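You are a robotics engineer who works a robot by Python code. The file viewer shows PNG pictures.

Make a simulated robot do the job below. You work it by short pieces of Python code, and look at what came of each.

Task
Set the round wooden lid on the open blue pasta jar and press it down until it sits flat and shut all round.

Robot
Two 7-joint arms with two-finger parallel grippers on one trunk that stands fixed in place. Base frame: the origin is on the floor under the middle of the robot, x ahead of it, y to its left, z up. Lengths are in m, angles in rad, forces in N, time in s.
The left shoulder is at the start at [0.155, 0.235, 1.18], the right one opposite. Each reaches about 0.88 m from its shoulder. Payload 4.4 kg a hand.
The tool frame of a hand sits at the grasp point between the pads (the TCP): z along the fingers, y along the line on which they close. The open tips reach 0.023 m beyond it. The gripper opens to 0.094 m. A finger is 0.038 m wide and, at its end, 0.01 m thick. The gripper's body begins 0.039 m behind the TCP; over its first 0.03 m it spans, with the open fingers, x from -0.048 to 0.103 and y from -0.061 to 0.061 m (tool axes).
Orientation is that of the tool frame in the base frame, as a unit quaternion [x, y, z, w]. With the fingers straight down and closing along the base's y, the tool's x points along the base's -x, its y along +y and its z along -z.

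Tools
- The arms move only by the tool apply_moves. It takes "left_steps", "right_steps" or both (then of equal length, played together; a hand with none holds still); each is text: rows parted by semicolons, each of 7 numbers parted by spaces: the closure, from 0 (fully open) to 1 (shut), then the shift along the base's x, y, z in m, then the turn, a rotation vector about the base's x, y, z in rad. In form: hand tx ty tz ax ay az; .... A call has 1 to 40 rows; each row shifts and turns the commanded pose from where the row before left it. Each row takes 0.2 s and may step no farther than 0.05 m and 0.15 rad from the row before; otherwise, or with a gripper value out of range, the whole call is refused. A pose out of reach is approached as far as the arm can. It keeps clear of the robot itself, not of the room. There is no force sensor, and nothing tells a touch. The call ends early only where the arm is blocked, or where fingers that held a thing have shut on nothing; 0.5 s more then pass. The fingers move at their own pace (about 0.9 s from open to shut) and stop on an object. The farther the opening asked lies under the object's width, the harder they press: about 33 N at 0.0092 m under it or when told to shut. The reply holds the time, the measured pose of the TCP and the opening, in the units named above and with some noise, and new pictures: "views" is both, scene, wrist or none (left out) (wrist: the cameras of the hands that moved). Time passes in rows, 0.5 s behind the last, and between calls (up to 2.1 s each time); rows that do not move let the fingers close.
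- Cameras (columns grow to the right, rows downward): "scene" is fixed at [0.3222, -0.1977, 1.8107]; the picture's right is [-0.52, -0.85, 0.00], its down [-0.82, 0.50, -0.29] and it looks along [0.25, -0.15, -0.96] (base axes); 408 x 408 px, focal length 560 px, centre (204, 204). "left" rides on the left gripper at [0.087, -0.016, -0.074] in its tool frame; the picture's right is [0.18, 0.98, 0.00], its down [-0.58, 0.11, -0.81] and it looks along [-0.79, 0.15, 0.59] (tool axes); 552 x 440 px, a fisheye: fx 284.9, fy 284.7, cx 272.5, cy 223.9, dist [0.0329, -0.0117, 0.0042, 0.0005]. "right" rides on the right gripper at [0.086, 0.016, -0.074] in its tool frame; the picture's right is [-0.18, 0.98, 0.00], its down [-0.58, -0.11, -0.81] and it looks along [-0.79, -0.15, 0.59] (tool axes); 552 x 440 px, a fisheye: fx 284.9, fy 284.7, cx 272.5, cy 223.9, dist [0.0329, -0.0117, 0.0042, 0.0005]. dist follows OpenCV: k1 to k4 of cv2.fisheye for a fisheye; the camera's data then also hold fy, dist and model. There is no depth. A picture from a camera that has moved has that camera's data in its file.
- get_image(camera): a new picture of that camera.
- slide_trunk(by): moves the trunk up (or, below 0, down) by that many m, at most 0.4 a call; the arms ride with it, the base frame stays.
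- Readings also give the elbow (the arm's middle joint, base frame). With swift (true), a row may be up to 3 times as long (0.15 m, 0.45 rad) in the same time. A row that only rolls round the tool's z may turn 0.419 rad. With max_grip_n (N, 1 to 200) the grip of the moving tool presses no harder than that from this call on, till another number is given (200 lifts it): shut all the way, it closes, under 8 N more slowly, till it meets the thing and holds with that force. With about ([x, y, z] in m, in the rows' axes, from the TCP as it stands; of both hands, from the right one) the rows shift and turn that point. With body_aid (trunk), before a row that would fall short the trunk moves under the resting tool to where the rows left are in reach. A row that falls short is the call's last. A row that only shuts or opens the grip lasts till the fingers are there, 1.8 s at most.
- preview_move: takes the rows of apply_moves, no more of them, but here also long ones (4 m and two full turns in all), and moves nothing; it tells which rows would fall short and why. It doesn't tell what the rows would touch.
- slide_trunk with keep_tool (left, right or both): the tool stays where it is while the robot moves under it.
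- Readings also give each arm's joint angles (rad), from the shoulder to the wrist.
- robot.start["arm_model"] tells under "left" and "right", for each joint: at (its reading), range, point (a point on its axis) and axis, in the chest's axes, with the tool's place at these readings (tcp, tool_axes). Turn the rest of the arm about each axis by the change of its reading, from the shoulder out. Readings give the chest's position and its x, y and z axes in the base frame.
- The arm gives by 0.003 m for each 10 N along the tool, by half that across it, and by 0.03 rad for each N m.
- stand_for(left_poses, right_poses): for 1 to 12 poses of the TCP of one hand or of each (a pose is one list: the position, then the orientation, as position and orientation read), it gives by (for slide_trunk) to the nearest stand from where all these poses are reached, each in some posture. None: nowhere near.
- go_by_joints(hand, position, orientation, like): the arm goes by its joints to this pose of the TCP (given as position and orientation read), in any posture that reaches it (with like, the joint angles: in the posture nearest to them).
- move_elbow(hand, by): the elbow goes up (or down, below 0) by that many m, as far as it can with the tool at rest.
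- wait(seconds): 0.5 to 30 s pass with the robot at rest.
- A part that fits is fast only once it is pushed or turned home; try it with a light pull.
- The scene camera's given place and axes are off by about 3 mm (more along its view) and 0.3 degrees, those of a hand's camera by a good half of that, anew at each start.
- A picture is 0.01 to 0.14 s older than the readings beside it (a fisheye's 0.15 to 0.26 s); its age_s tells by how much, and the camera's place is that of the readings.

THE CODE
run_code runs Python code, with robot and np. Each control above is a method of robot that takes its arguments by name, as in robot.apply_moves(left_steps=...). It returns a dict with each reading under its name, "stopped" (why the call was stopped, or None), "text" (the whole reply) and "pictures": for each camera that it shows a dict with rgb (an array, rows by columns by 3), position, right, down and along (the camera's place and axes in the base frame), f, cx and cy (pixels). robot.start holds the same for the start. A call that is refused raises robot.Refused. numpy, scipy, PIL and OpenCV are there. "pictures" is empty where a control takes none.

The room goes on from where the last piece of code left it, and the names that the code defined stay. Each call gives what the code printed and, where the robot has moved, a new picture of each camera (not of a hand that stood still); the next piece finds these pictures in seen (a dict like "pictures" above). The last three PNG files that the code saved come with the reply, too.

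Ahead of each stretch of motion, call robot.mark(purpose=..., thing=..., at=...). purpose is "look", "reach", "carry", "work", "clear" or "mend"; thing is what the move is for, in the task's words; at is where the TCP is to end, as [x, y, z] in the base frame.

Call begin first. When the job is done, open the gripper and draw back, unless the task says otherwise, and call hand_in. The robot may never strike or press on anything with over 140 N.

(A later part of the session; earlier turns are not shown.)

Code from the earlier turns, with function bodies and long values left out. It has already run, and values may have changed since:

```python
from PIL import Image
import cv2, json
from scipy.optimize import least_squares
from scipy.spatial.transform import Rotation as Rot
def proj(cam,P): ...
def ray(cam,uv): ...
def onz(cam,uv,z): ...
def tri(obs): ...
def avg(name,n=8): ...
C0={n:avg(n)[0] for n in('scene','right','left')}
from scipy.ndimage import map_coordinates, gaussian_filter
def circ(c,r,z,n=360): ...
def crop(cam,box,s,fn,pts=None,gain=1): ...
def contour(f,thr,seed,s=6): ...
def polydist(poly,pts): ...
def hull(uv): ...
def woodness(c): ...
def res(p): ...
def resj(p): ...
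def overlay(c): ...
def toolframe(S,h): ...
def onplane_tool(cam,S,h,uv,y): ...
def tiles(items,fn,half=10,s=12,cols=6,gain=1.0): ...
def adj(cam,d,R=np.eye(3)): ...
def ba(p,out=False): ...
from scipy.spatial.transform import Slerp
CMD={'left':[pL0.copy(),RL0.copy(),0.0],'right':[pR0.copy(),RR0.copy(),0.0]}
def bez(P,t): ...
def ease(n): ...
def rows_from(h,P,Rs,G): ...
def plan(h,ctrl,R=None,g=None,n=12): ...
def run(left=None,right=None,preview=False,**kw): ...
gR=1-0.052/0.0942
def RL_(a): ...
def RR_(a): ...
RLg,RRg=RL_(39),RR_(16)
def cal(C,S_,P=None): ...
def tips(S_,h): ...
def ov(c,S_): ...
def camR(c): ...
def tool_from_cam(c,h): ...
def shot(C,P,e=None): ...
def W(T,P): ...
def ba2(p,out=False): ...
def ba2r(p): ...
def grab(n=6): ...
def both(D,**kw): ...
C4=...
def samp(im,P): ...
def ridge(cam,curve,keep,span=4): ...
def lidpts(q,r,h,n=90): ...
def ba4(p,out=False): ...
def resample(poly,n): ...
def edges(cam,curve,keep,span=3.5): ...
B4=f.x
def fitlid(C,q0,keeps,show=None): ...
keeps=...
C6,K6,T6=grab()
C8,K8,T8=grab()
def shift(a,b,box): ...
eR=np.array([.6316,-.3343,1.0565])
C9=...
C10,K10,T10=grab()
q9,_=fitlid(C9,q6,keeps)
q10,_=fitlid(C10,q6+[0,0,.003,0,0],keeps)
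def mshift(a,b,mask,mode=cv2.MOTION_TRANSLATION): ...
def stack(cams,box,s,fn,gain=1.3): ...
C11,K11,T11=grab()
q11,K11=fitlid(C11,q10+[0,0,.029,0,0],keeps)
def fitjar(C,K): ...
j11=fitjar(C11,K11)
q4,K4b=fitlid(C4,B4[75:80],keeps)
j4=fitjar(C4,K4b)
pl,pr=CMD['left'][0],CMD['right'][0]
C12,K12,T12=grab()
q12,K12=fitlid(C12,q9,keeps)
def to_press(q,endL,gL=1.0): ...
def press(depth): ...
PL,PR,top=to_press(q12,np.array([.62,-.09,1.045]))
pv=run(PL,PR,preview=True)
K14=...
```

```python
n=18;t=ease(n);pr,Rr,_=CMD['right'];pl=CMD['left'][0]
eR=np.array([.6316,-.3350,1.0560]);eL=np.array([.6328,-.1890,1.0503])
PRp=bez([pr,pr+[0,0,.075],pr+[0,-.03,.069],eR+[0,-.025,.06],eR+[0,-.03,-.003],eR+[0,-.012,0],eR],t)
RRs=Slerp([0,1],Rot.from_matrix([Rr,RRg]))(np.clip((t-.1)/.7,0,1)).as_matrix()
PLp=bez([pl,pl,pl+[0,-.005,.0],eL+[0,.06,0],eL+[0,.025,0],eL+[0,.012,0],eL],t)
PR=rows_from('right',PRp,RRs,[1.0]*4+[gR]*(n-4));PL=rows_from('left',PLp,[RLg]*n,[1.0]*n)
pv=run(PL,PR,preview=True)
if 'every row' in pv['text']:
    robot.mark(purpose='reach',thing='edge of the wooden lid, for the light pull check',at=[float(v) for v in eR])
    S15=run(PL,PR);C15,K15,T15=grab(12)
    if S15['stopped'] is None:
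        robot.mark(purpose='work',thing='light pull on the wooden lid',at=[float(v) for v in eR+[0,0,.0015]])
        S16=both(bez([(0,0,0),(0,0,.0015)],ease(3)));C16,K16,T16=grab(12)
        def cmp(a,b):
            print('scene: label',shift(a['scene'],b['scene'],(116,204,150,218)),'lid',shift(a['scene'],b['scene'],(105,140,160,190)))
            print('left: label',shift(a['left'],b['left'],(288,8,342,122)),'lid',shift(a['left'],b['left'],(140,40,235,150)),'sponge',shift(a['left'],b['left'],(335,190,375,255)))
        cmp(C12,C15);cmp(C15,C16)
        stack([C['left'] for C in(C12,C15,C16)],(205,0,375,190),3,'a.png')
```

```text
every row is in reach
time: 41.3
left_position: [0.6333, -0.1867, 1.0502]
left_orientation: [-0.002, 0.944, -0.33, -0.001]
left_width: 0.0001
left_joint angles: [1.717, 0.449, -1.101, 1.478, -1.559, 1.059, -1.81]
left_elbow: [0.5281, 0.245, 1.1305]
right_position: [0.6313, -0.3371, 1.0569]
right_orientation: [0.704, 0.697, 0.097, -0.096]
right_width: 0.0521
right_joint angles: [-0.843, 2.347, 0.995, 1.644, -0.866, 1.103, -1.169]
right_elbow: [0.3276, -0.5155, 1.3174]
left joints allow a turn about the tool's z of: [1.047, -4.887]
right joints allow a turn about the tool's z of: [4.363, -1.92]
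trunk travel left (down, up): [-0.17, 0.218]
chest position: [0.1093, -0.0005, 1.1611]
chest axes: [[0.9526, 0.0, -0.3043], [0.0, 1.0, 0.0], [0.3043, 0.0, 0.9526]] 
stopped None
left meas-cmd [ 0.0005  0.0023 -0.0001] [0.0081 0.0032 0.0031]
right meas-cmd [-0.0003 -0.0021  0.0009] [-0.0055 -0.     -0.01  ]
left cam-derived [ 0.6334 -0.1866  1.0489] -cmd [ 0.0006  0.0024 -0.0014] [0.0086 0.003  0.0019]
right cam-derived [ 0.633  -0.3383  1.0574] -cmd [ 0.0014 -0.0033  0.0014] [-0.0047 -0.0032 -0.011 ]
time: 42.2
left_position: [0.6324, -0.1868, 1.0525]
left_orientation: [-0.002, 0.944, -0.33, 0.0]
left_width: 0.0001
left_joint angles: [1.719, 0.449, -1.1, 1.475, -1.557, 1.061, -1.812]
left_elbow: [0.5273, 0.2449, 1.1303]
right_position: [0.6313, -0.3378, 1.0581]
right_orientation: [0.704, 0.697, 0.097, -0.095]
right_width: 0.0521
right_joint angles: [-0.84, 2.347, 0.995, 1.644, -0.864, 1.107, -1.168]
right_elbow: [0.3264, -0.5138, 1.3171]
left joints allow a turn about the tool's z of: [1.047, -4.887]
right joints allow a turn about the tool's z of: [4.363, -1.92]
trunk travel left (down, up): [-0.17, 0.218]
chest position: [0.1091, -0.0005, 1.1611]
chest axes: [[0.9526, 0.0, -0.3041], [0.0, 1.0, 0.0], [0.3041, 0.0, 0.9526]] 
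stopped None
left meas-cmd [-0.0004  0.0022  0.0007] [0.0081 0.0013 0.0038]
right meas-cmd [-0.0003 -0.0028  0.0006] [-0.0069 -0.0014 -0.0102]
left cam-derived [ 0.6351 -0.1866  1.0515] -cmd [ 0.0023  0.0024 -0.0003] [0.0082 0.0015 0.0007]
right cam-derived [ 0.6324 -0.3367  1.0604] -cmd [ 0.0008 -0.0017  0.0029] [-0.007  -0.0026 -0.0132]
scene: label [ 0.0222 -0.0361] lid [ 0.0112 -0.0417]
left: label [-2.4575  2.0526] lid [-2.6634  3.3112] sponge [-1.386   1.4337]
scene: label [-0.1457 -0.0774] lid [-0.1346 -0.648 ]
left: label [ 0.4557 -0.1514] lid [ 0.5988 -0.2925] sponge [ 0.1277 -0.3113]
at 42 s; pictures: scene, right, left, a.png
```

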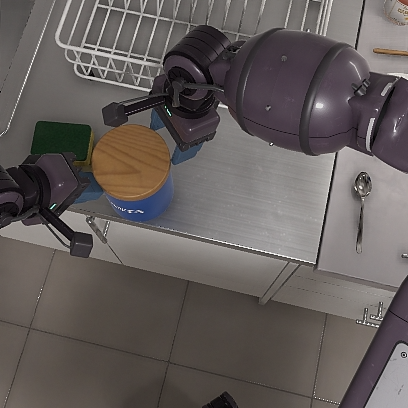

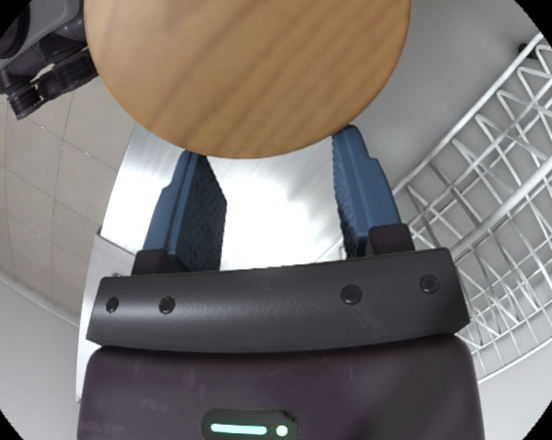

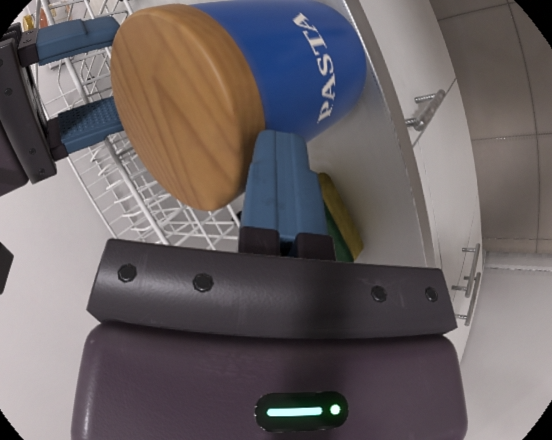

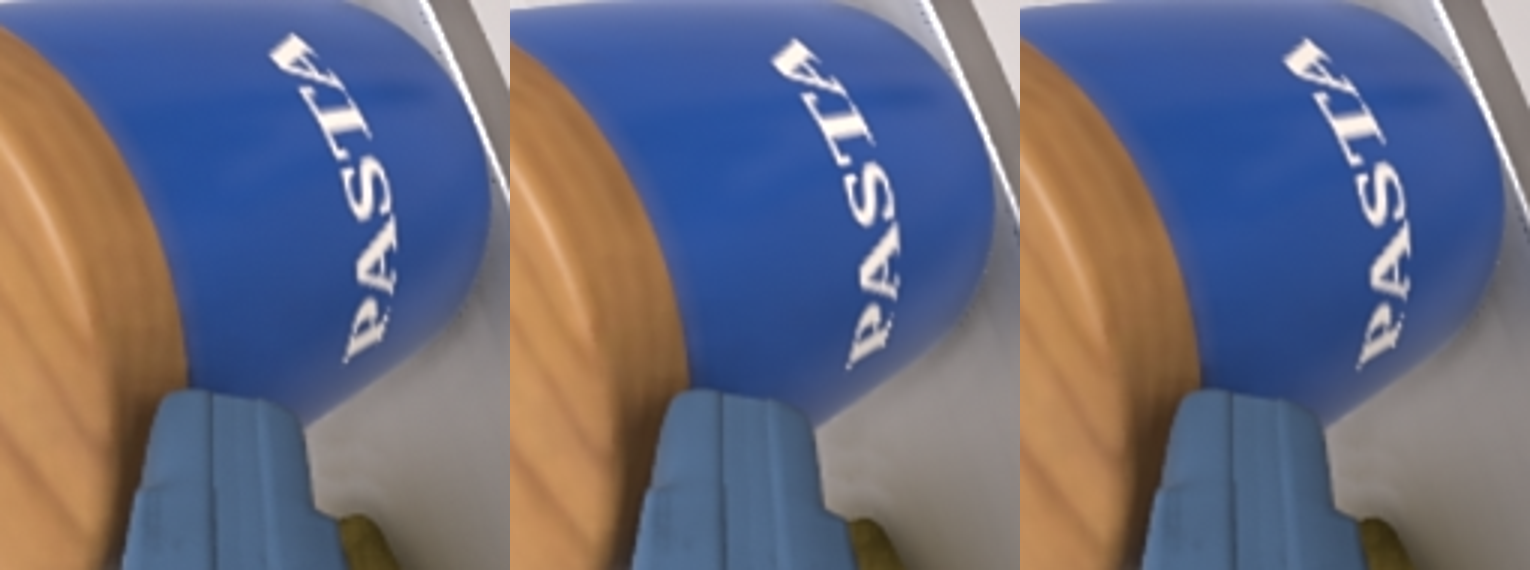

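```python
def gray(c,s=.8):return [gaussian_filter(np.array(c['rgb'],float)[...,k],s) for k in range(3)]
def edge_disp(a,b,curve,keep,span=4):
    t=np.roll(curve,-1,0)-np.roll(curve,1,0);t/=np.linalg.norm(t,axis=1)[:,None];n=np.c_[t[:,1],-t[:,0]]
    k=keep(curve);curve,t,n=curve[k],t[k],n[k];ga,gb=gray(a),gray(b)
    s=np.arange(-span-4,span+4.001,.05)
    prof=lambda g:np.stack([sum(samp(x,curve[:,None]+s[None,:,None]*n[:,None]+j*t[:,None]) for j in(-2,-1,0,1,2)) for x in g],-1)
    pa,pb=np.gradient(prof(ga),axis=1),np.gradient(prof(gb),axis=1);w=pa[:,80:-80]*np.hanning(len(s)-160)[None,:,None]
    sc_=np.stack([((pb[:,80+d:len(s)-80+d]*np.hanning(len(s)-160)[None,:,None]-w)**2).sum((1,2)) for d in range(-79,80)],1)
    return curve,n,(sc_.argmin(1)-79)*.05
def analyse(Ca,Cb):
    q,K=fitlid(Ca,q12,keeps);P,_=lidpts(q,*B4[21:23]);obs={}
    kp=dict(keeps);kp['left']=lambda P:~((P[:,0]>240)&(P[:,1]>122))&(P[:,1]>5)
    for k in('scene','left','right'):
        cu,n,d=edge_disp(Ca[k],Cb[k],resample(hull(proj(K[k],P)),30),kp[k],3);obs[k]=(cu,n,d)
        print(k,' '.join(f'({u:.0f},{v:.0f}):{x:+.2f}' for (u,v),x in zip(cu,d)))
    cu,n,d=obs['scene'];print('scene lid shift',least_squares(lambda p:n@p[:2]+p[2]-d,[0,0,0],loss='soft_l1',f_scale=.1).x)
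    PJ=np.r_[circ(j11,B4[27],B4[25]),circ(j11,B4[27],B4[28]+.001)]
    for k,kk in(('scene',lambda P:P[:,1]>186),('left',lambda P:(P[:,0]>312)&(P[:,1]>6))):
        cu,n,d=edge_disp(Ca[k],Cb[k],resample(hull(proj(K[k],PJ)),40),kk,3);print('jar',k,' '.join(f'({u:.0f},{v:.0f}):{x:+.2f}' for (u,v),x in zip(cu,d)))
    print('L: A',shift(Ca['left'],Cb['left'],(288,8,325,45)),'P',shift(Ca['left'],Cb['left'],(312,80,340,124)),'handle',shift(Ca['left'],Cb['left'],(400,82,450,135)),'rack',shift(Ca['left'],Cb['left'],(130,212,230,238)),'Rhand',shift(Ca['left'],Cb['left'],(5,60,70,180)))
    print('scene static',shift(Ca['scene'],Cb['scene'],(52,5,120,80)),shift(Ca['scene'],Cb['scene'],(345,168,378,255)))
analyse(C15,C16);print('---- first check');analyse(C9,C10)
```

```text
lid [ 0.6343 -0.2642  1.0485 -0.0002 -0.0022] rel jar [-0.0003 -0.0007  0.0162] rms 0.6815032160513304
scene (92,170):+0.00 (92,161):+0.05 (93,153):+0.20 (96,146):+0.45 (101,139):+0.50 (107,134):+0.60 (114,129):+0.60 (121,126):+0.70 (129,125):+0.90 (137,125):+0.70 (145,127):+0.65 (153,130):+0.55 (159,135):+0.40 (165,142):+0.45 (168,149):+0.15 (170,157):+0.10 (171,165):+0.00 (170,173):-0.20 (167,180):-0.40 (162,187):-0.40 (156,193):-0.45 (149,197):-0.40 (142,200):-0.50 (134,201):-0.60 (126,201):-0.40 (118,199):-0.55 (110,196):-0.40 (104,191):-0.70 (99,184):-0.35 (95,177):-0.10
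left (232,201):+0.10 (216,211):+0.00 (197,210):-0.10 (180,201):+0.20 (165,190):+0.00 (152,176):+0.10 (141,161):+0.15 (131,144):+0.20 (123,127):+0.05 (117,109):+0.10 (112,91):+0.20 (110,72):+0.35 (111,53):+0.15 (116,35):+0.15 (126,19):+0.75 (142,10):+0.50 (161,6):+0.40 (198,9):+0.70 (214,19):+0.70 (227,33):+0.80 (239,48):+0.75 (248,64):+0.80 (255,82):+0.75 (261,100):+0.65 (264,119):+0.55
right (409,25):+0.30 (400,57):+0.45 (384,86):+0.75 (362,111):+0.80 (336,131):+1.05 (307,146):+1.00 (275,155):+1.20 (242,158):+1.20 (209,155):+1.25 (177,145):+1.15 (148,129):+1.10 (123,107):+1.00 (85,18):+0.80
scene lid shift [-0.0478 -0.6302  0.0541]
jar scene (112,205):-0.05 (109,200):+0.05 (106,194):-0.25 (103,188):-0.40 (173,188):-0.10 (173,195):-0.10 (171,201):-0.10 (168,207):+0.00 (164,212):-0.15 (159,216):-0.10 (153,219):-0.15 (146,221):-0.10 (140,221):-0.05 (133,221):+0.05 (127,219):-0.10 (121,215):-0.05 (116,211):-0.10
jar left (331,7):+0.10 (345,18):+0.15 (355,31):+0.20 (362,46):+0.15 (366,63):+0.00 (365,80):-0.05 (360,96):-0.05 (351,110):-0.15 (338,120):-0.15 (324,130):-0.10
L: A [ 0.5437 -0.1472] P [ 0.2969 -0.0585] handle [-0.2934 -0.3633] rack [-0.2564  0.3185] Rhand [-0.345  -0.0843]
scene static [-0.0034 -0.0001] [0.0047 0.0007]
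---- first check
lid [ 0.6344 -0.2642  1.0489  0.0001 -0.0007] rel jar [-0.0002 -0.0007  0.0165] rms 0.6910393568031461
scene (92,169):+1.05 (92,161):+0.25 (93,153):+0.65 (96,146):+1.00 (101,139):+1.15 (107,134):+1.10 (114,129):+0.80 (121,126):+1.15 (129,125):+1.05 (137,125):+0.95 (145,127):+0.75 (153,130):+0.45 (159,135):+0.50 (164,141):+0.20 (168,149):-0.15 (170,157):+0.00 (171,165):-0.45 (170,173):-0.30 (167,180):-0.65 (162,187):-0.80 (156,193):-0.80 (149,197):-0.75 (142,200):-0.70 (134,201):-0.70 (126,201):-0.55 (118,199):-0.65 (110,196):-0.40 (104,191):-0.80 (99,184):-0.15 (95,177):+0.00
left (235,197):+1.10 (219,208):+0.65 (201,209):+0.20 (183,202):-1.05 (168,190):-0.70 (155,177):-0.10 (144,162):-0.65 (134,146):-0.90 (125,129):-0.70 (119,111):-0.75 (114,93):-0.65 (112,74):-0.75 (112,55):-1.05 (116,37):-0.70 (125,20):-0.60 (140,9):-0.10 (159,6):+0.05 (196,7):+0.80 (212,16):+1.00 (226,29):+0.85 (238,44):+0.80 (247,60):-1.15 (255,77):+1.05 (261,95):+1.05 (264,114):+1.45
right (85,15):+2.35 (408,28):-0.30 (398,60):+0.20 (382,88):+0.65 (360,113):+1.00 (333,133):+1.75 (304,147):+1.80 (272,155):+2.25 (239,158):+2.35 (206,154):+1.35 (175,144):+2.70 (146,127):+2.80 (122,105):+2.85
scene lid shift [-0.3841 -0.8535  0.1096]
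jar scene (112,205):+0.05 (109,200):+0.00 (106,194):-0.55 (103,188):-0.35 (173,188):+0.00 (173,195):-0.05 (171,201):-0.05 (168,207):-0.05 (164,212):+0.00 (159,216):+0.00 (153,219):+0.00 (146,221):+0.00 (140,221):+0.00 (133,221):+0.00 (127,219):+0.10 (121,215):+0.00 (116,211):+0.00
jar left (336,9):+1.65 (348,21):+1.90 (358,34):+2.10 (364,50):+2.15 (366,67):+2.00 (365,83):+1.70 (359,99):+1.10 (348,112):+0.25 (335,122):-0.05 (321,131):+0.00
L: A [ 3.8097 -0.9762] P [ 3.4621 -1.7449] handle [ 0.5997 -1.3007] rack [ 1.7394 -0.8546] Rhand [0.9135 0.7558]
scene static [-0.0011 -0.0019] [-0.0036 -0.0056]
at 42 s; pictures: none, as the robot has not moved
```

```python
def cyl_hit(o,d,c,r,z0,z1):
    oc=o[:2]-c;a=(d[:,:2]**2).sum(1);b=d[:,:2]@oc;cc=oc@oc-r*r;D=b*b-a*cc
    t=np.where(D>0,(-b-np.sqrt(np.abs(D)))/a,np.inf);z=o[2]+t*d[:,2];t=np.where((z>z0)&(z<z1)&(t>0),t,np.inf)
    t2=(z1-o[2])/d[:,2];p=o[:2]+t2[:,None]*d[:,:2];t2=np.where((np.linalg.norm(p-c,axis=1)<r)&(t2>0),t2,np.inf)
    return np.minimum(t,t2)
def rigid_fit(Ca,Cb):
    q,K=fitlid(Ca,q12,keeps);P,_=lidpts(q,*B4[21:23],n=360);PJ=np.r_[circ(j11,B4[27],B4[28]+.001)]
    for z in np.linspace(.915,1.03,24):PJ=np.r_[PJ,circ(j11,B4[27],z)]
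    rowsA=[];rhs=[];tags=[];c0=q[:3]
    def add(k,X,n,d,body,w=1):
        cam=K[k];J=np.array([(proj(cam,X+e*1e-5)-proj(cam,X))[0]/1e-5 for e in np.eye(3)])@n
        r=np.zeros(18)
        if body is not None:r[6*body:6*body+6]=np.r_[J,np.cross(X-c0,J)]
        if k=='left':r[12:18]=-np.r_[J,np.cross(X-cam['position'],J)]
        rowsA.append(r*w/.08);rhs.append(d*w/.08);tags.append((k,body))
    kp={'scene':lambda P:P[:,1]>0,'left':lambda P:~((P[:,0]>240)&(P[:,1]>122))&(P[:,1]>5)}
    kj={'scene':lambda P:(P[:,1]>197)|((P[:,1]>186)&(P[:,0]>150)),'left':lambda P:(P[:,0]>312)&(P[:,1]>6)}
    for k in('scene','left'):
        for body,PP,kk in((0,P,kp),(1,PJ,kj)):
            uv=proj(K[k],PP);cu,n,d=edge_disp(Ca[k],Cb[k],resample(hull(uv),60),kk[k],3)
            for a,b,c in zip(cu,n,d):add(k,PP[np.linalg.norm(uv-a,axis=1).argmin()],b,c,body)
    def patch(k,box,X,body):
        s=shift(Ca[k],Cb[k],box)
        for e,d in zip(np.eye(2),s):add(k,X,e,d,body,2)
    for k,box in(('scene',(116,204,150,218)),('left',(288,8,325,45)),('left',(305,38,338,85)),('left',(312,80,340,124))):
        d=ray(K[k],((box[0]+box[2])/2,(box[1]+box[3])/2));o=K[k]['position'];patch(k,box,o+d[0]*cyl_hit(o,d,j11,B4[27],.9,1.03)[0],1)
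    L=K['left']
    for box,z in(((335,190,375,255),.935),((130,212,180,238),.96),((180,214,230,245),.94),((450,100,540,180),0),((440,0,490,40),0),((490,230,550,300),0)):
        patch('left',box,onz(L,((box[0]+box[2])/2,(box[1]+box[3])/2),z)[0],None)
    nn=np.array([np.cos(B4[35]),np.sin(B4[35]),0]);d=ray(L,(428,105))[0];patch('left',(412,82,450,135),L['position']+d*(B4[36]-L['position']@nn)/(d@nn),None)
    E=nn*B4[36]+np.outer(np.linspace(.2,.6,20),[-nn[1],nn[0],0])+[0,0,.91];uv=proj(L,E);kk=lambda P:(P[:,1]>5)&(P[:,1]<255)&(np.arange(20)>0)&(np.arange(20)<19)&((P[:,1]>85)|(P[:,1]<15))
    cu,n,d=edge_disp(Ca['left'],Cb['left'],uv,kk,3)
    for X,b,c in zip(E[kk(uv)],n,d):add('left',X,b,c,None)
    A_=np.array(rowsA)*1e-3;b_=np.array(rhs)
    f=least_squares(lambda p:np.r_[A_@p-b_,p/np.tile([5,5,5,30,30,30],3)],np.zeros(18),loss='soft_l1');cov=np.linalg.inv(f.jac.T@f.jac)
    for i,nm in enumerate(('lid','jar','Lcam')):print(nm,f.x[6*i:6*i+6].round(2),'+-',np.sqrt(np.diag(cov))[6*i:6*i+6].round(2))
    print('median res',np.median(np.abs(f.fun)))
rigid_fit(C15,C16);print('first check');rigid_fit(C9,C10)
```

```text
lid [ 0.6343 -0.2642  1.0485 -0.0002 -0.0022] rel jar [-0.0003 -0.0007  0.0162] rms 0.6815032160513304
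lid [  0.54  -0.32   0.22  -0.36  -1.73 -10.32] +- [0.06 0.03 0.15 0.62 0.75 4.49]
jar [ 0.3  -0.11  0.35  0.84  1.02 -3.92] +- [0.11 0.1  0.19 0.74 0.77 0.65]
Lcam [ 0.93 -0.52  0.84  2.92  2.56 -0.38] +- [0.06 0.07 0.16 0.28 0.26 0.23]
median res 1.049092053147458
first check
lid [ 0.6344 -0.2642  1.0489  0.0001 -0.0007] rel jar [-0.0002 -0.0007  0.0165] rms 0.6910393568031461
lid [ 0.29  0.02  3.02  5.84  1.92 -4.74] +- [0.09 0.04 0.23 0.61 0.6  3.46]
jar [-0.27  0.12  0.28 -0.49 -1.34  0.  ] +- [0.14 0.12 0.27 0.94 0.84 0.87]
Lcam [ 0.45 -0.82  3.6   3.45  0.39 -0.06] +- [0.12 0.06 0.21 0.21 0.22 0.37]
median res 0.8464575341036795
at 42 s; pictures: none, as the robot has not moved
```

```python
robot.mark(purpose='work',thing='light pull on the wooden lid',at=[float(v) for v in eR+[0,0,.0035]])
S17=both(bez([(0,0,0),(0,0,.002)],ease(4)));C17,K17,T17=grab(12)
cmp(C15,C17);rigid_fit(C15,C17)
stack([C['left'] for C in(C15,C17,C10)],(205,0,375,190),3,'a.png')
```

```text
time: 43.3
left_position: [0.6341, -0.187, 1.0521]
left_orientation: [-0.002, 0.944, -0.33, -0.001]
left_width: 0.0001
left_joint angles: [1.723, 0.447, -1.096, 1.47, -1.552, 1.065, -1.815]
left_elbow: [0.5297, 0.2442, 1.1297]
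right_position: [0.6316, -0.3377, 1.0583]
right_orientation: [0.705, 0.696, 0.097, -0.095]
right_width: 0.0516
right_joint angles: [-0.84, 2.349, 0.993, 1.642, -0.864, 1.11, -1.168]
right_elbow: [0.329, -0.5155, 1.3166]
left joints allow a turn about the tool's z of: [1.047, -4.887]
right joints allow a turn about the tool's z of: [4.363, -1.92]
trunk travel left (down, up): [-0.17, 0.218]
chest position: [0.1093, -0.0005, 1.1611]
chest axes: [[0.9526, 0.0, -0.3043], [0.0, 1.0, 0.0], [0.3043, 0.0, 0.9526]] 
stopped None
left meas-cmd [ 0.0013  0.002  -0.0017] [0.0081 0.0032 0.0031]
right meas-cmd [ 0.     -0.0027 -0.0012] [-0.0069 -0.001  -0.013 ]
left cam-derived [ 0.6342 -0.186   1.0534] -cmd [ 0.0014  0.003  -0.0004] [0.0073 0.0037 0.0015]
right cam-derived [ 0.6327 -0.3367  1.0606] -cmd [ 0.0011 -0.0017  0.0011] [-0.0081 -0.0009 -0.0133]
scene: label [-0.1515 -0.0873] lid [-0.4453 -1.127 ]
left: label [ 3.196  -2.2924] lid [ 1.3947 -1.6349] sponge [ 1.8043 -1.9891]
lid [ 0.6343 -0.2642  1.0485 -0.0002 -0.0022] rel jar [-0.0003 -0.0007  0.0162] rms 0.6815032160513304
lid [  0.58  -0.18   1.88   8.14  -2.82 -15.75] +- [0.08 0.04 0.21 0.7  0.72 4.16]
jar [ 0.28  0.09 -0.07 -0.19  0.99 -3.83] +- [0.14 0.12 0.26 0.9  0.85 0.78]
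Lcam [ 1.86 -0.18  2.7   0.94  1.83 -0.86] +- [0.08 0.08 0.21 0.23 0.25 0.37]
median res 1.191192375472054
at 43 s; pictures: scene, a.png
```

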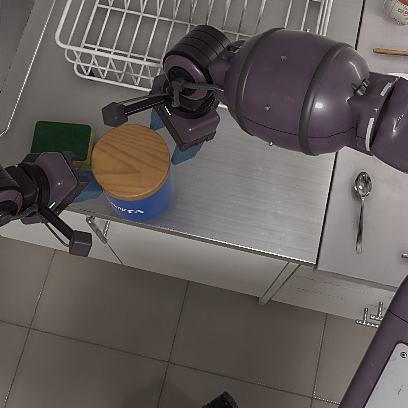

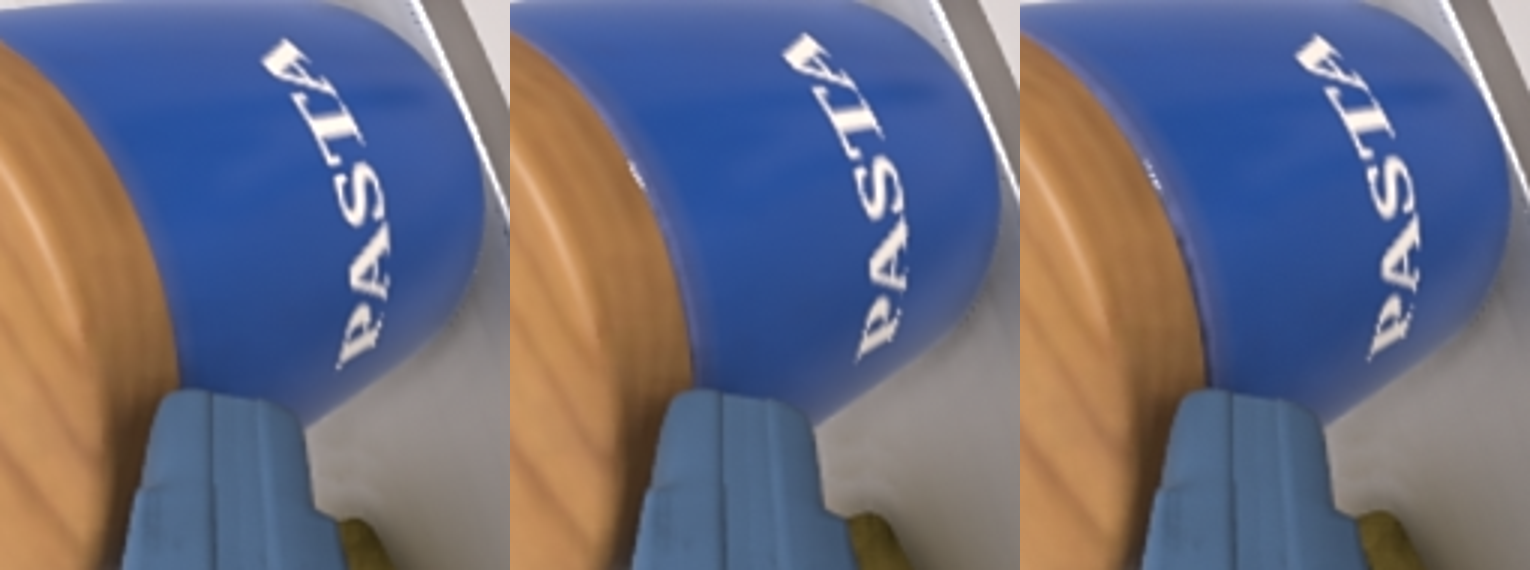

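```python
robot.mark(purpose='mend',thing='round wooden lid, freed by the pull: lift clear and set on again',at=[float(v) for v in eR])
S18=both(bez([(0,0,0),(0,0,.032)],ease(6)));C18,K18,T18=grab()
q18,K18=fitlid(C18,q12+[0,0,.034,0,0],keeps);j18=fitjar(C18,K18);print('rel',q18[:2]-j18)
# unwrap the side views to compare the open rim with the seated lid's underside
def unwrap(cam,c,r):
    az=np.radians(np.linspace(70,170,400));z=np.linspace(1.055,.945,440);AZ,Z=np.meshgrid(az,z)
    uv=proj(cam,np.c_[c[0]+r*np.cos(AZ.ravel()),c[1]+r*np.sin(AZ.ravel()),Z.ravel()]).reshape(440,400,2).astype(np.float32)-.5
    im=np.clip(cv2.remap(np.array(cam['rgb'],np.float32),uv[...,0],uv[...,1],cv2.INTER_CUBIC)*1.3,0,255).astype(np.uint8)
    im[int((1.055-1.0323)/.11*439),::6]=(0,255,0);im[int((1.055-.98)/.11*439),::6]=(255,0,0);return im
Image.fromarray(np.hstack([unwrap(shot(C0,B4,B4[37:49])[0]['left'],B4[23:25],.0541),unwrap(K18['left'],j18,.0541),unwrap(K8['left'],B4[23:25],.0541),unwrap(K14['left'],j11,.0541)])).save('a.png')
```

```text
time: 44.9
left_position: [0.635, -0.186, 1.0847]
left_orientation: [-0.002, 0.944, -0.33, -0.001]
left_width: 0.0001
left_joint angles: [1.765, 0.457, -1.07, 1.468, -1.522, 1.101, -1.803]
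left_elbow: [0.5296, 0.2413, 1.1494]
right_position: [0.6325, -0.3371, 1.0892]
right_orientation: [0.705, 0.696, 0.097, -0.095]
right_width: 0.0521
right_joint angles: [-0.803, 2.332, 1.031, 1.63, -0.864, 1.183, -1.148]
right_elbow: [0.3196, -0.515, 1.3243]
left joints allow a turn about the tool's z of: [1.047, -4.887]
right joints allow a turn about the tool's z of: [4.363, -1.92]
trunk travel left (down, up): [-0.17, 0.218]
chest position: [0.1098, -0.0006, 1.1607]
chest axes: [[0.9521, 0.0, -0.3057], [0.0, 1.0, 0.0001], [0.3057, -0.0001, 0.9521]] 
stopped None
left meas-cmd [ 0.0022  0.003  -0.0011] [0.0081 0.0032 0.0031]
right meas-cmd [ 0.0009 -0.0021 -0.0023] [-0.0069 -0.001  -0.013 ]
left cam-derived [ 0.6356 -0.1858  1.0844] -cmd [ 0.0028  0.0032 -0.0014] [0.0081 0.0036 0.0014]
right cam-derived [ 0.6329 -0.3375  1.0905] -cmd [ 0.0013 -0.0025 -0.001 ] [-0.0065 -0.0002 -0.0133]
lid [ 0.6342 -0.2639  1.0831  0.0264 -0.0266] rel jar [-0.0003 -0.0003  0.0508] rms 1.1322253183427553
jar [ 0.6342 -0.2644] [ 0.2 -0.  -0.1  0.1  0.2  0.1  0.  -0.   0.1  0.1  0.1 -0.1  3.9 -0.2 -0.4 -0.4 -0.1 -0.  -0.4 -0.6 -0.1  0.  -0.1  0.2  0.3  0.2  0.3  0.2]
rel [-0.      0.0005]
at 45 s; pictures: scene, right, left, a.png
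```

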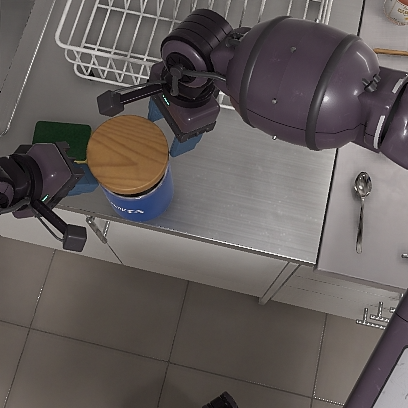

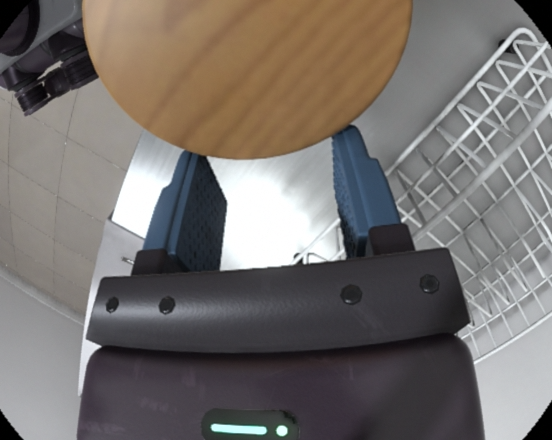

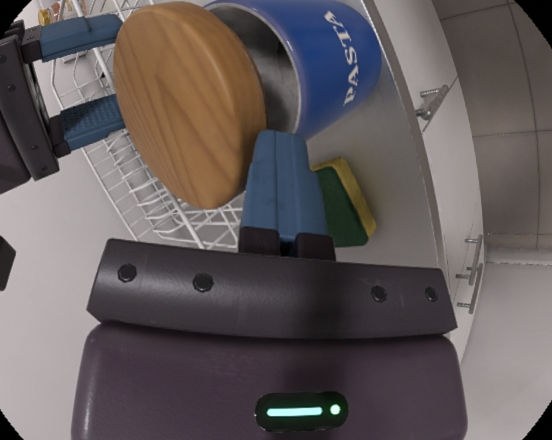

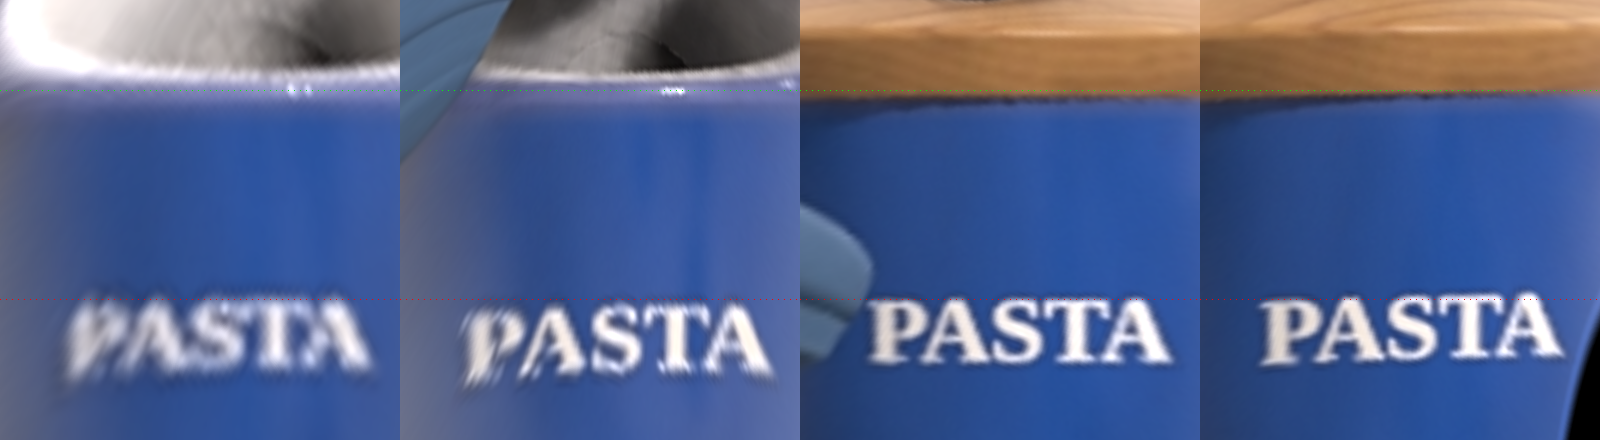

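```python
pl,pr=CMD['left'][0],CMD['right'][0];dl=1.0485-pl[2];dr=1.0535-pr[2]
S19=run(plan('left',[pl+[0,-.0003,dl*.67],pl+[0,-.0003,dl*.86],pl+[0,-.0003,dl]],n=11),plan('right',[pr+[0,-.0003,dr*.67],pr+[0,-.0003,dr*.86],pr+[0,-.0003,dr]],n=11));C19,K19,T19=grab()
q19,K19=fitlid(C19,q12,keeps);print(shift(C0['scene'],C19['scene'],(116,204,150,218)))
if abs(q19[2]-1.0487)<.001 and np.abs(q19[3:]).max()<.015:
    PL,PR,top=to_press(q19,np.array([.575,-.045,1.035]),0.0)
    pv=run(PL,PR,preview=True)
    if 'every row' in pv['text']:
        robot.mark(purpose='reach',thing='middle of the wooden lid on the jar',at=[float(v) for v in top])
        S20=run(PL,PR);C20,K20,T20=grab()
        if S20['stopped'] is None and np.linalg.norm(np.array(S20['right_position'])-top)<.005:
            S21=press(.026);C21,K21,T21=grab()
            stack([C20['left'],C21['left']],(30,0,240,200),4,'a.png',gain=1.1)
```

```text
time: 47.5
left_position: [0.6332, -0.1862, 1.0507]
left_orientation: [-0.002, 0.942, -0.335, 0.0]
left_width: 0.0001
left_joint angles: [1.723, 0.45, -1.108, 1.473, -1.548, 1.045, -1.815]
left_elbow: [0.5287, 0.2432, 1.133]
right_position: [0.6326, -0.3376, 1.0529]
right_orientation: [0.702, 0.699, 0.098, -0.097]
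right_width: 0.0523
right_joint angles: [-0.86, 2.353, 1.004, 1.641, -0.864, 1.101, -1.18]
right_elbow: [0.3305, -0.5125, 1.3124]
left joints allow a turn about the tool's z of: [1.047, -4.887]
right joints allow a turn about the tool's z of: [4.363, -1.92]
trunk travel left (down, up): [-0.17, 0.218]
chest position: [0.1083, 0.0012, 1.1617]
chest axes: [[0.953, -0.0001, -0.303], [0.0, 1.0, -0.0005], [0.303, 0.0005, 0.953]] 
stopped None
left meas-cmd [0.0004 0.0031 0.0022] [-0.0027  0.0013  0.0038]
right meas-cmd [ 0.001  -0.0023 -0.0006] [-0.0027 -0.0008 -0.0044]
left cam-derived [ 0.6338 -0.1862  1.052 ] -cmd [0.001  0.0031 0.0035] [0.0003 0.0021 0.0017]
right cam-derived [ 0.6314 -0.337   1.0544] -cmd [-0.0002 -0.0017  0.0009] [-0.0024  0.0002 -0.0042]
lid [ 0.6339 -0.2641  1.0522  0.0442  0.0185] rel jar [-0.0006 -0.0005  0.0199] rms 1.4490924146363187
[ 0.3642 -0.0413]
at 47 s; pictures: scene, right, left
```

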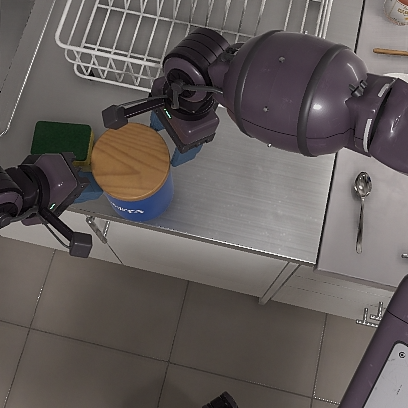

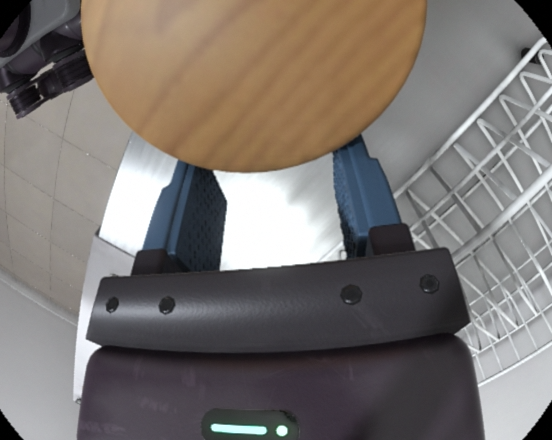

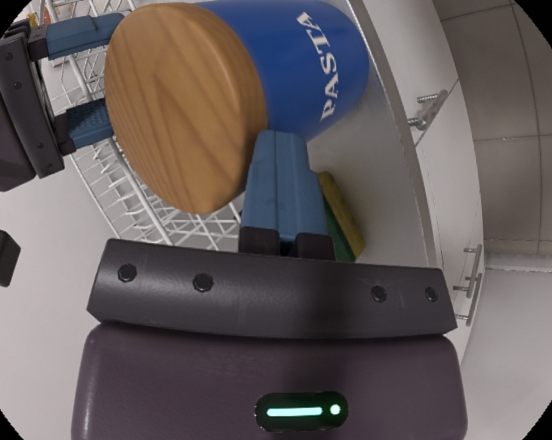

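```python
q19,K19=fitlid(C19,[.6345,-.2655,1.053,-.07,-.03],keeps)
q19,K19=fitlid(C19,q19,keeps)
P,top_=lidpts(q19,*B4[21:23],n=60)
_,T19=shot(C19,B4)
Rq=Rot.from_rotvec([q19[3],q19[4],0]).as_matrix()
print('R corners in lid frame',(W(T19['right'],[(.0181,-.026,.023),(.0181,.026,.023)])-q19[:3])@Rq,'L',(W(T19['left'],[(0,-.0088,.0215)])-q19[:3])@Rq)
print('plug bottom centre',q19[:3]+Rq@[0,0,-.026],'jar',j18,'seated lid',q12)
crop(K19['left'],(0,0,400,260),4,'a.png',[((255,0,0),proj(K19['left'],P))])
crop(K19['right'],(60,0,480,240),3,'b.png',[((255,0,0),proj(K19['right'],P))])
stack([C12['scene'],C19['scene']],(75,100,205,235),6,'c.png')
```

```text
lid [ 0.6326 -0.2631  1.0545 -0.0597 -0.1043] rel jar [-0.002   0.0005  0.0221] rms 1.0579340804075126
lid [ 0.6317 -0.2635  1.0561 -0.0097 -0.1352] rel jar [-0.0029  0.0001  0.0237] rms 1.1764696544845459
R corners in lid frame [[-0.0285 -0.0496 -0.0156]
 [ 0.023  -0.0497 -0.0227]] L [[ 0.0001  0.0571 -0.0148]]
plug bottom centre [ 0.6352 -0.2638  1.0303] jar [ 0.6342 -0.2644] seated lid [ 0.6342 -0.2642  1.0487 -0.0031 -0.0012]
at 47 s; pictures: a.png, b.png, c.png
```

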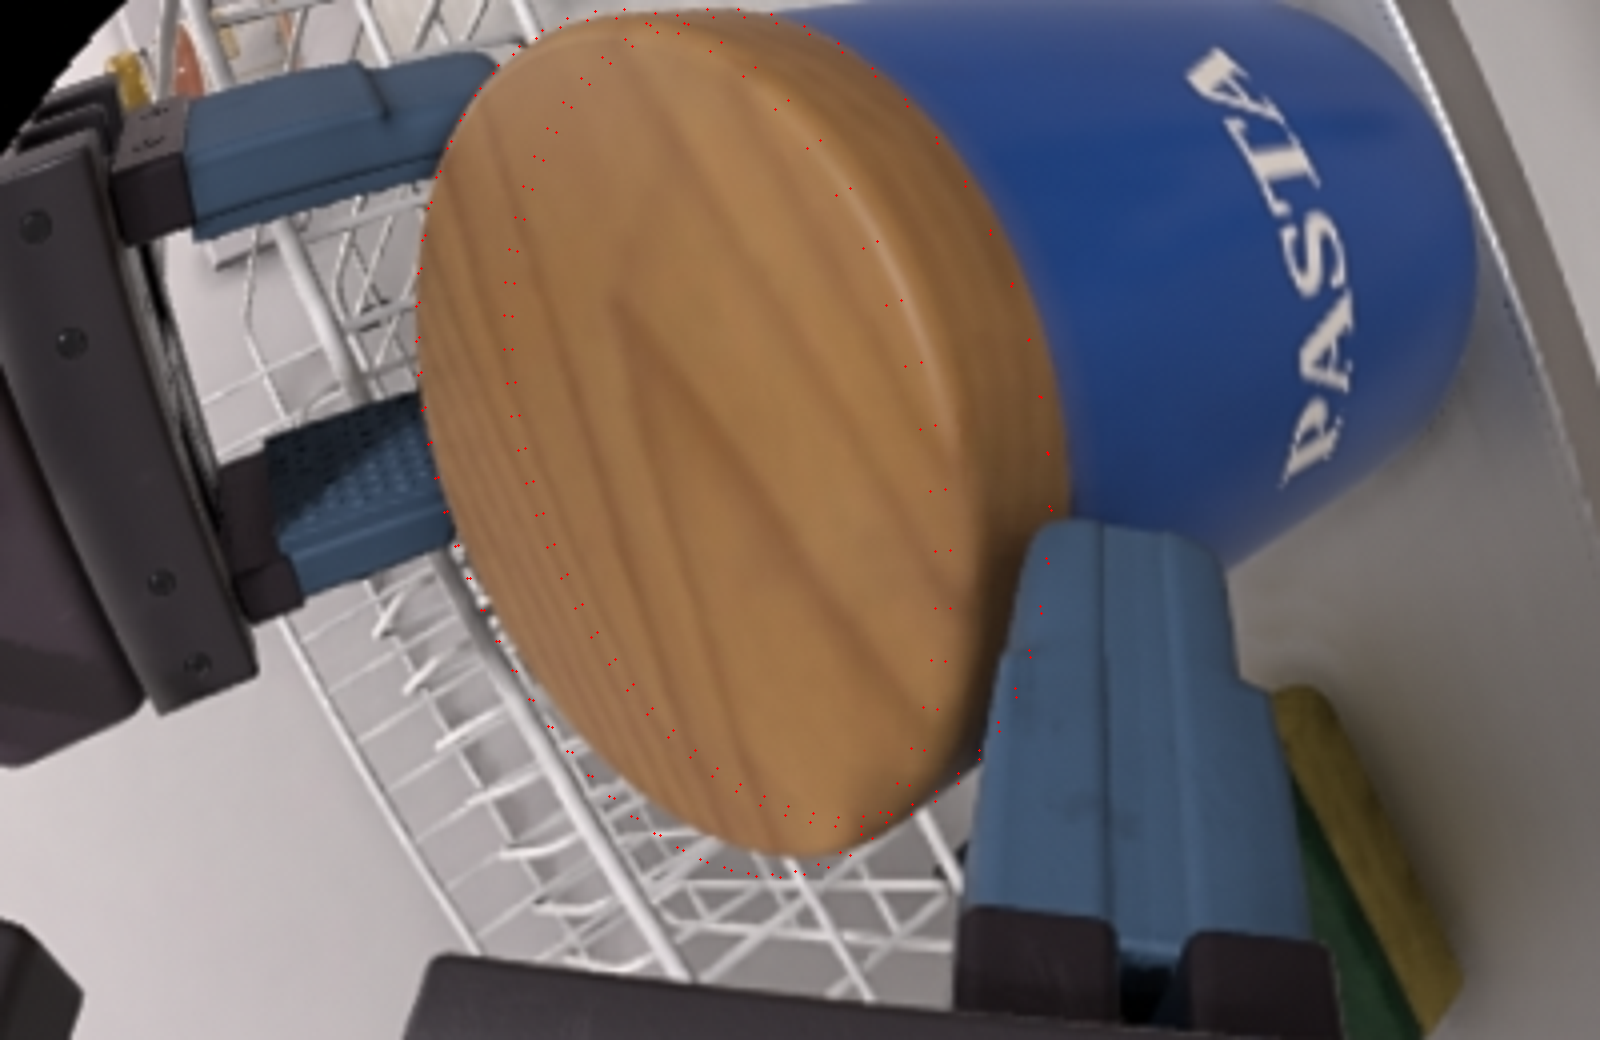

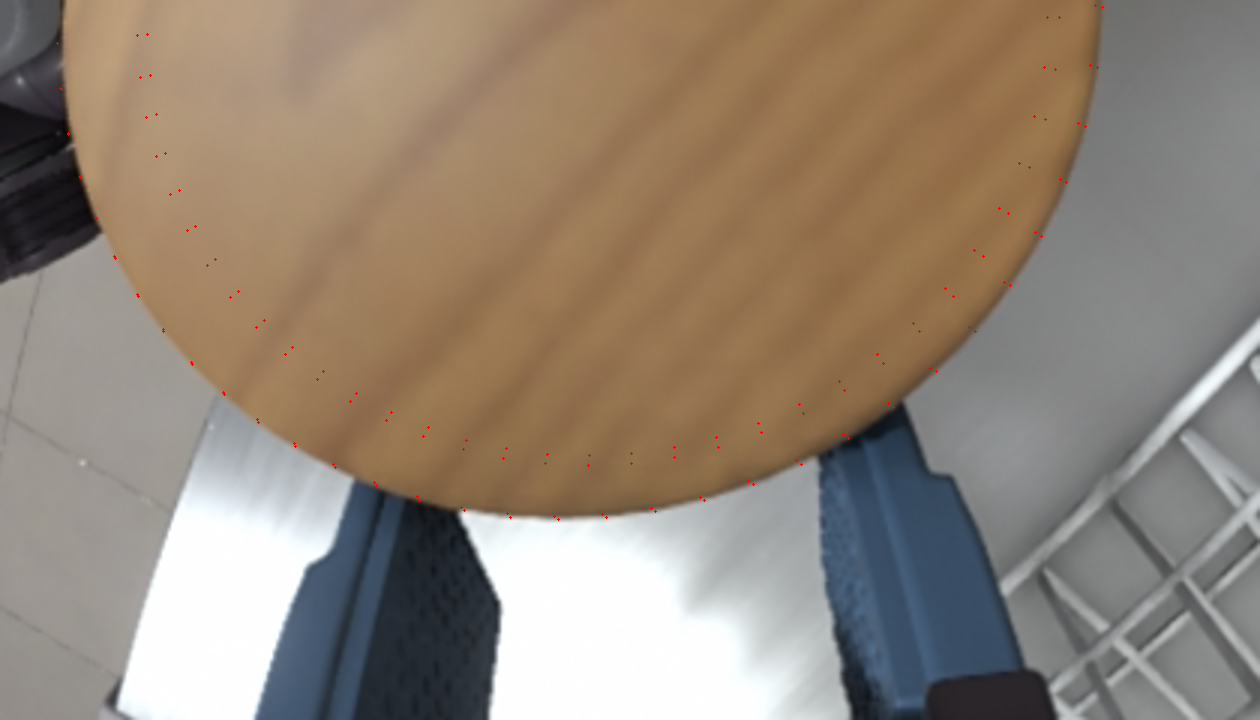

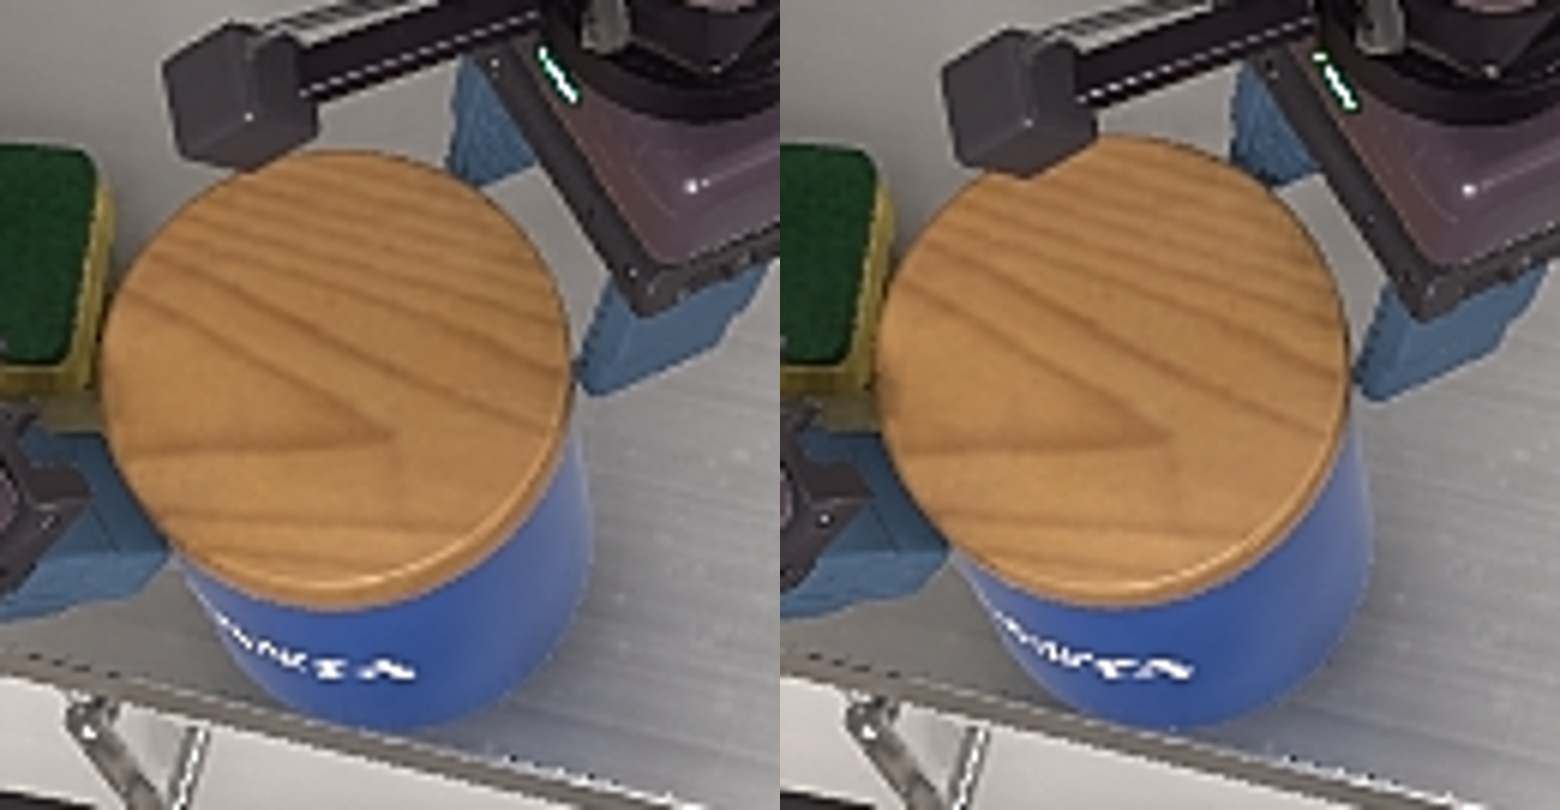

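```python
def fitlid2(C,q0,plug_visible=False):
    l=contour(woodness(C['left']),0.33,(180,90));m=~((l[:,0]>240)&(l[:,1]>120))&(l[:,1]>2)
    if plug_visible:m&=~((l[:,0]>225)&(l[:,1]<130))
    l=l[m][::50]
    r=contour(woodness(C['right']),0.33,(300,40));r=resample(hull(r),60);r=edges(C['right'],r,lambda P:(P[:,1]>6)&~((P[:,0]<135)&(P[:,1]>45)),3)
    s=resample(hull(contour(woodness(C['scene']),0.42,(128,160))),30);s=edges(C['scene'],s,lambda P:~((P[:,0]>105)&(P[:,0]<130)&(P[:,1]<135)),1.5)
    E={'left':l,'right':r,'scene':s}
    def rs(p):
        K_,_=shot(C,B4,p[5:]);P,_=lidpts(p[:5],*B4[21:23])
        return np.r_[np.concatenate([polydist(hull(proj(K_[k],P)),E[k]) for k in E])/.6,p[5:]/np.tile([.001]*3+[.0015]*3,2)]
    f=least_squares(rs,np.r_[q0,np.zeros(12)],x_scale=.003,loss='soft_l1');q=f.x[:5];K,T=shot(C,B4,f.x[5:]);Rq=Rot.from_rotvec([q[3],q[4],0]).as_matrix()
    print('lid',q,'med res',np.median(np.abs(f.fun)).round(2),'plug bottom',q[:3]+Rq@[0,0,-.026])
    print('   R corners',((W(T['right'],[(.0181,-.026,.023),(.0181,.026,.023)])-q[:3])@Rq).ravel(),'L',((W(T['left'],[(0,-.0088,.0215)])-q[:3])@Rq).ravel())
    return q,K,T
for nm,C,z,pv_ in(('4',C4,.031,1),('6',C6,0,0),('11',C11,.031,1),('12',C12,0,0),('15',C15,0,0),('18',C18,.033,1),('19',C19,.004,0)):
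    print(nm,end=' ');q,K,T=fitlid2(C,q12+[0,0,z,0,0],pv_)
q19,K19,T19=q,K,T
P,_=lidpts(q19,*B4[21:23],n=60)
crop(K19['left'],(0,0,400,260),3,'a.png',[((255,0,0),proj(K19['left'],P))])
```

```text
4 lid [ 0.635  -0.2625  1.08   -0.0085 -0.003 ] med res 0.28 plug bottom [ 0.6351 -0.2628  1.054 ]
   R corners [-0.0258 -0.0501 -0.0098  0.0262 -0.0503 -0.0101] L [-0.0013  0.0574 -0.0079]
6 lid [ 0.6347 -0.2632  1.0488 -0.0034 -0.0009] med res 0.21 plug bottom [ 0.6348 -0.2633  1.0228]
   R corners [-0.0264 -0.0499 -0.0101  0.0256 -0.0504 -0.01  ] L [-0.0007  0.0577 -0.0084]
11 lid [ 0.634  -0.2638  1.0802 -0.0052 -0.0032] med res 0.3 plug bottom [ 0.6341 -0.2639  1.0542]
   R corners [-0.0264 -0.0499 -0.0092  0.0256 -0.0504 -0.0092] L [-0.0014  0.057  -0.0081]
12 lid [ 0.6346 -0.2636  1.0487  0.0007 -0.0004] med res 0.19 plug bottom [ 0.6346 -0.2636  1.0227]
   R corners [-0.0265 -0.0496 -0.0106  0.0254 -0.0501 -0.0103] L [-0.0009  0.0575 -0.0085]
15 lid [ 0.6348 -0.2638  1.0486  0.0043 -0.0006] med res 0.16 plug bottom [ 0.6348 -0.2637  1.0226]
   R corners [-0.0272 -0.0503 -0.0085  0.0248 -0.0509 -0.0083] L [-0.0021  0.0579 -0.0095]
18 lid [ 0.6337 -0.264   1.0822  0.0202 -0.0089] med res 0.26 plug bottom [ 0.634  -0.2635  1.0562]
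   R corners [-0.0272 -0.0499 -0.0088  0.0248 -0.0506 -0.0093] L [-0.0007  0.0578 -0.0093]
19 lid [ 0.6337 -0.2622  1.055  -0.0535 -0.1011] med res 0.26 plug bottom [ 0.6363 -0.2636  1.0292]
   R corners [-0.0278 -0.049  -0.0173  0.024  -0.0491 -0.0226] L [-0.0007  0.0573 -0.0097]
at 47 s; pictures: a.png
```

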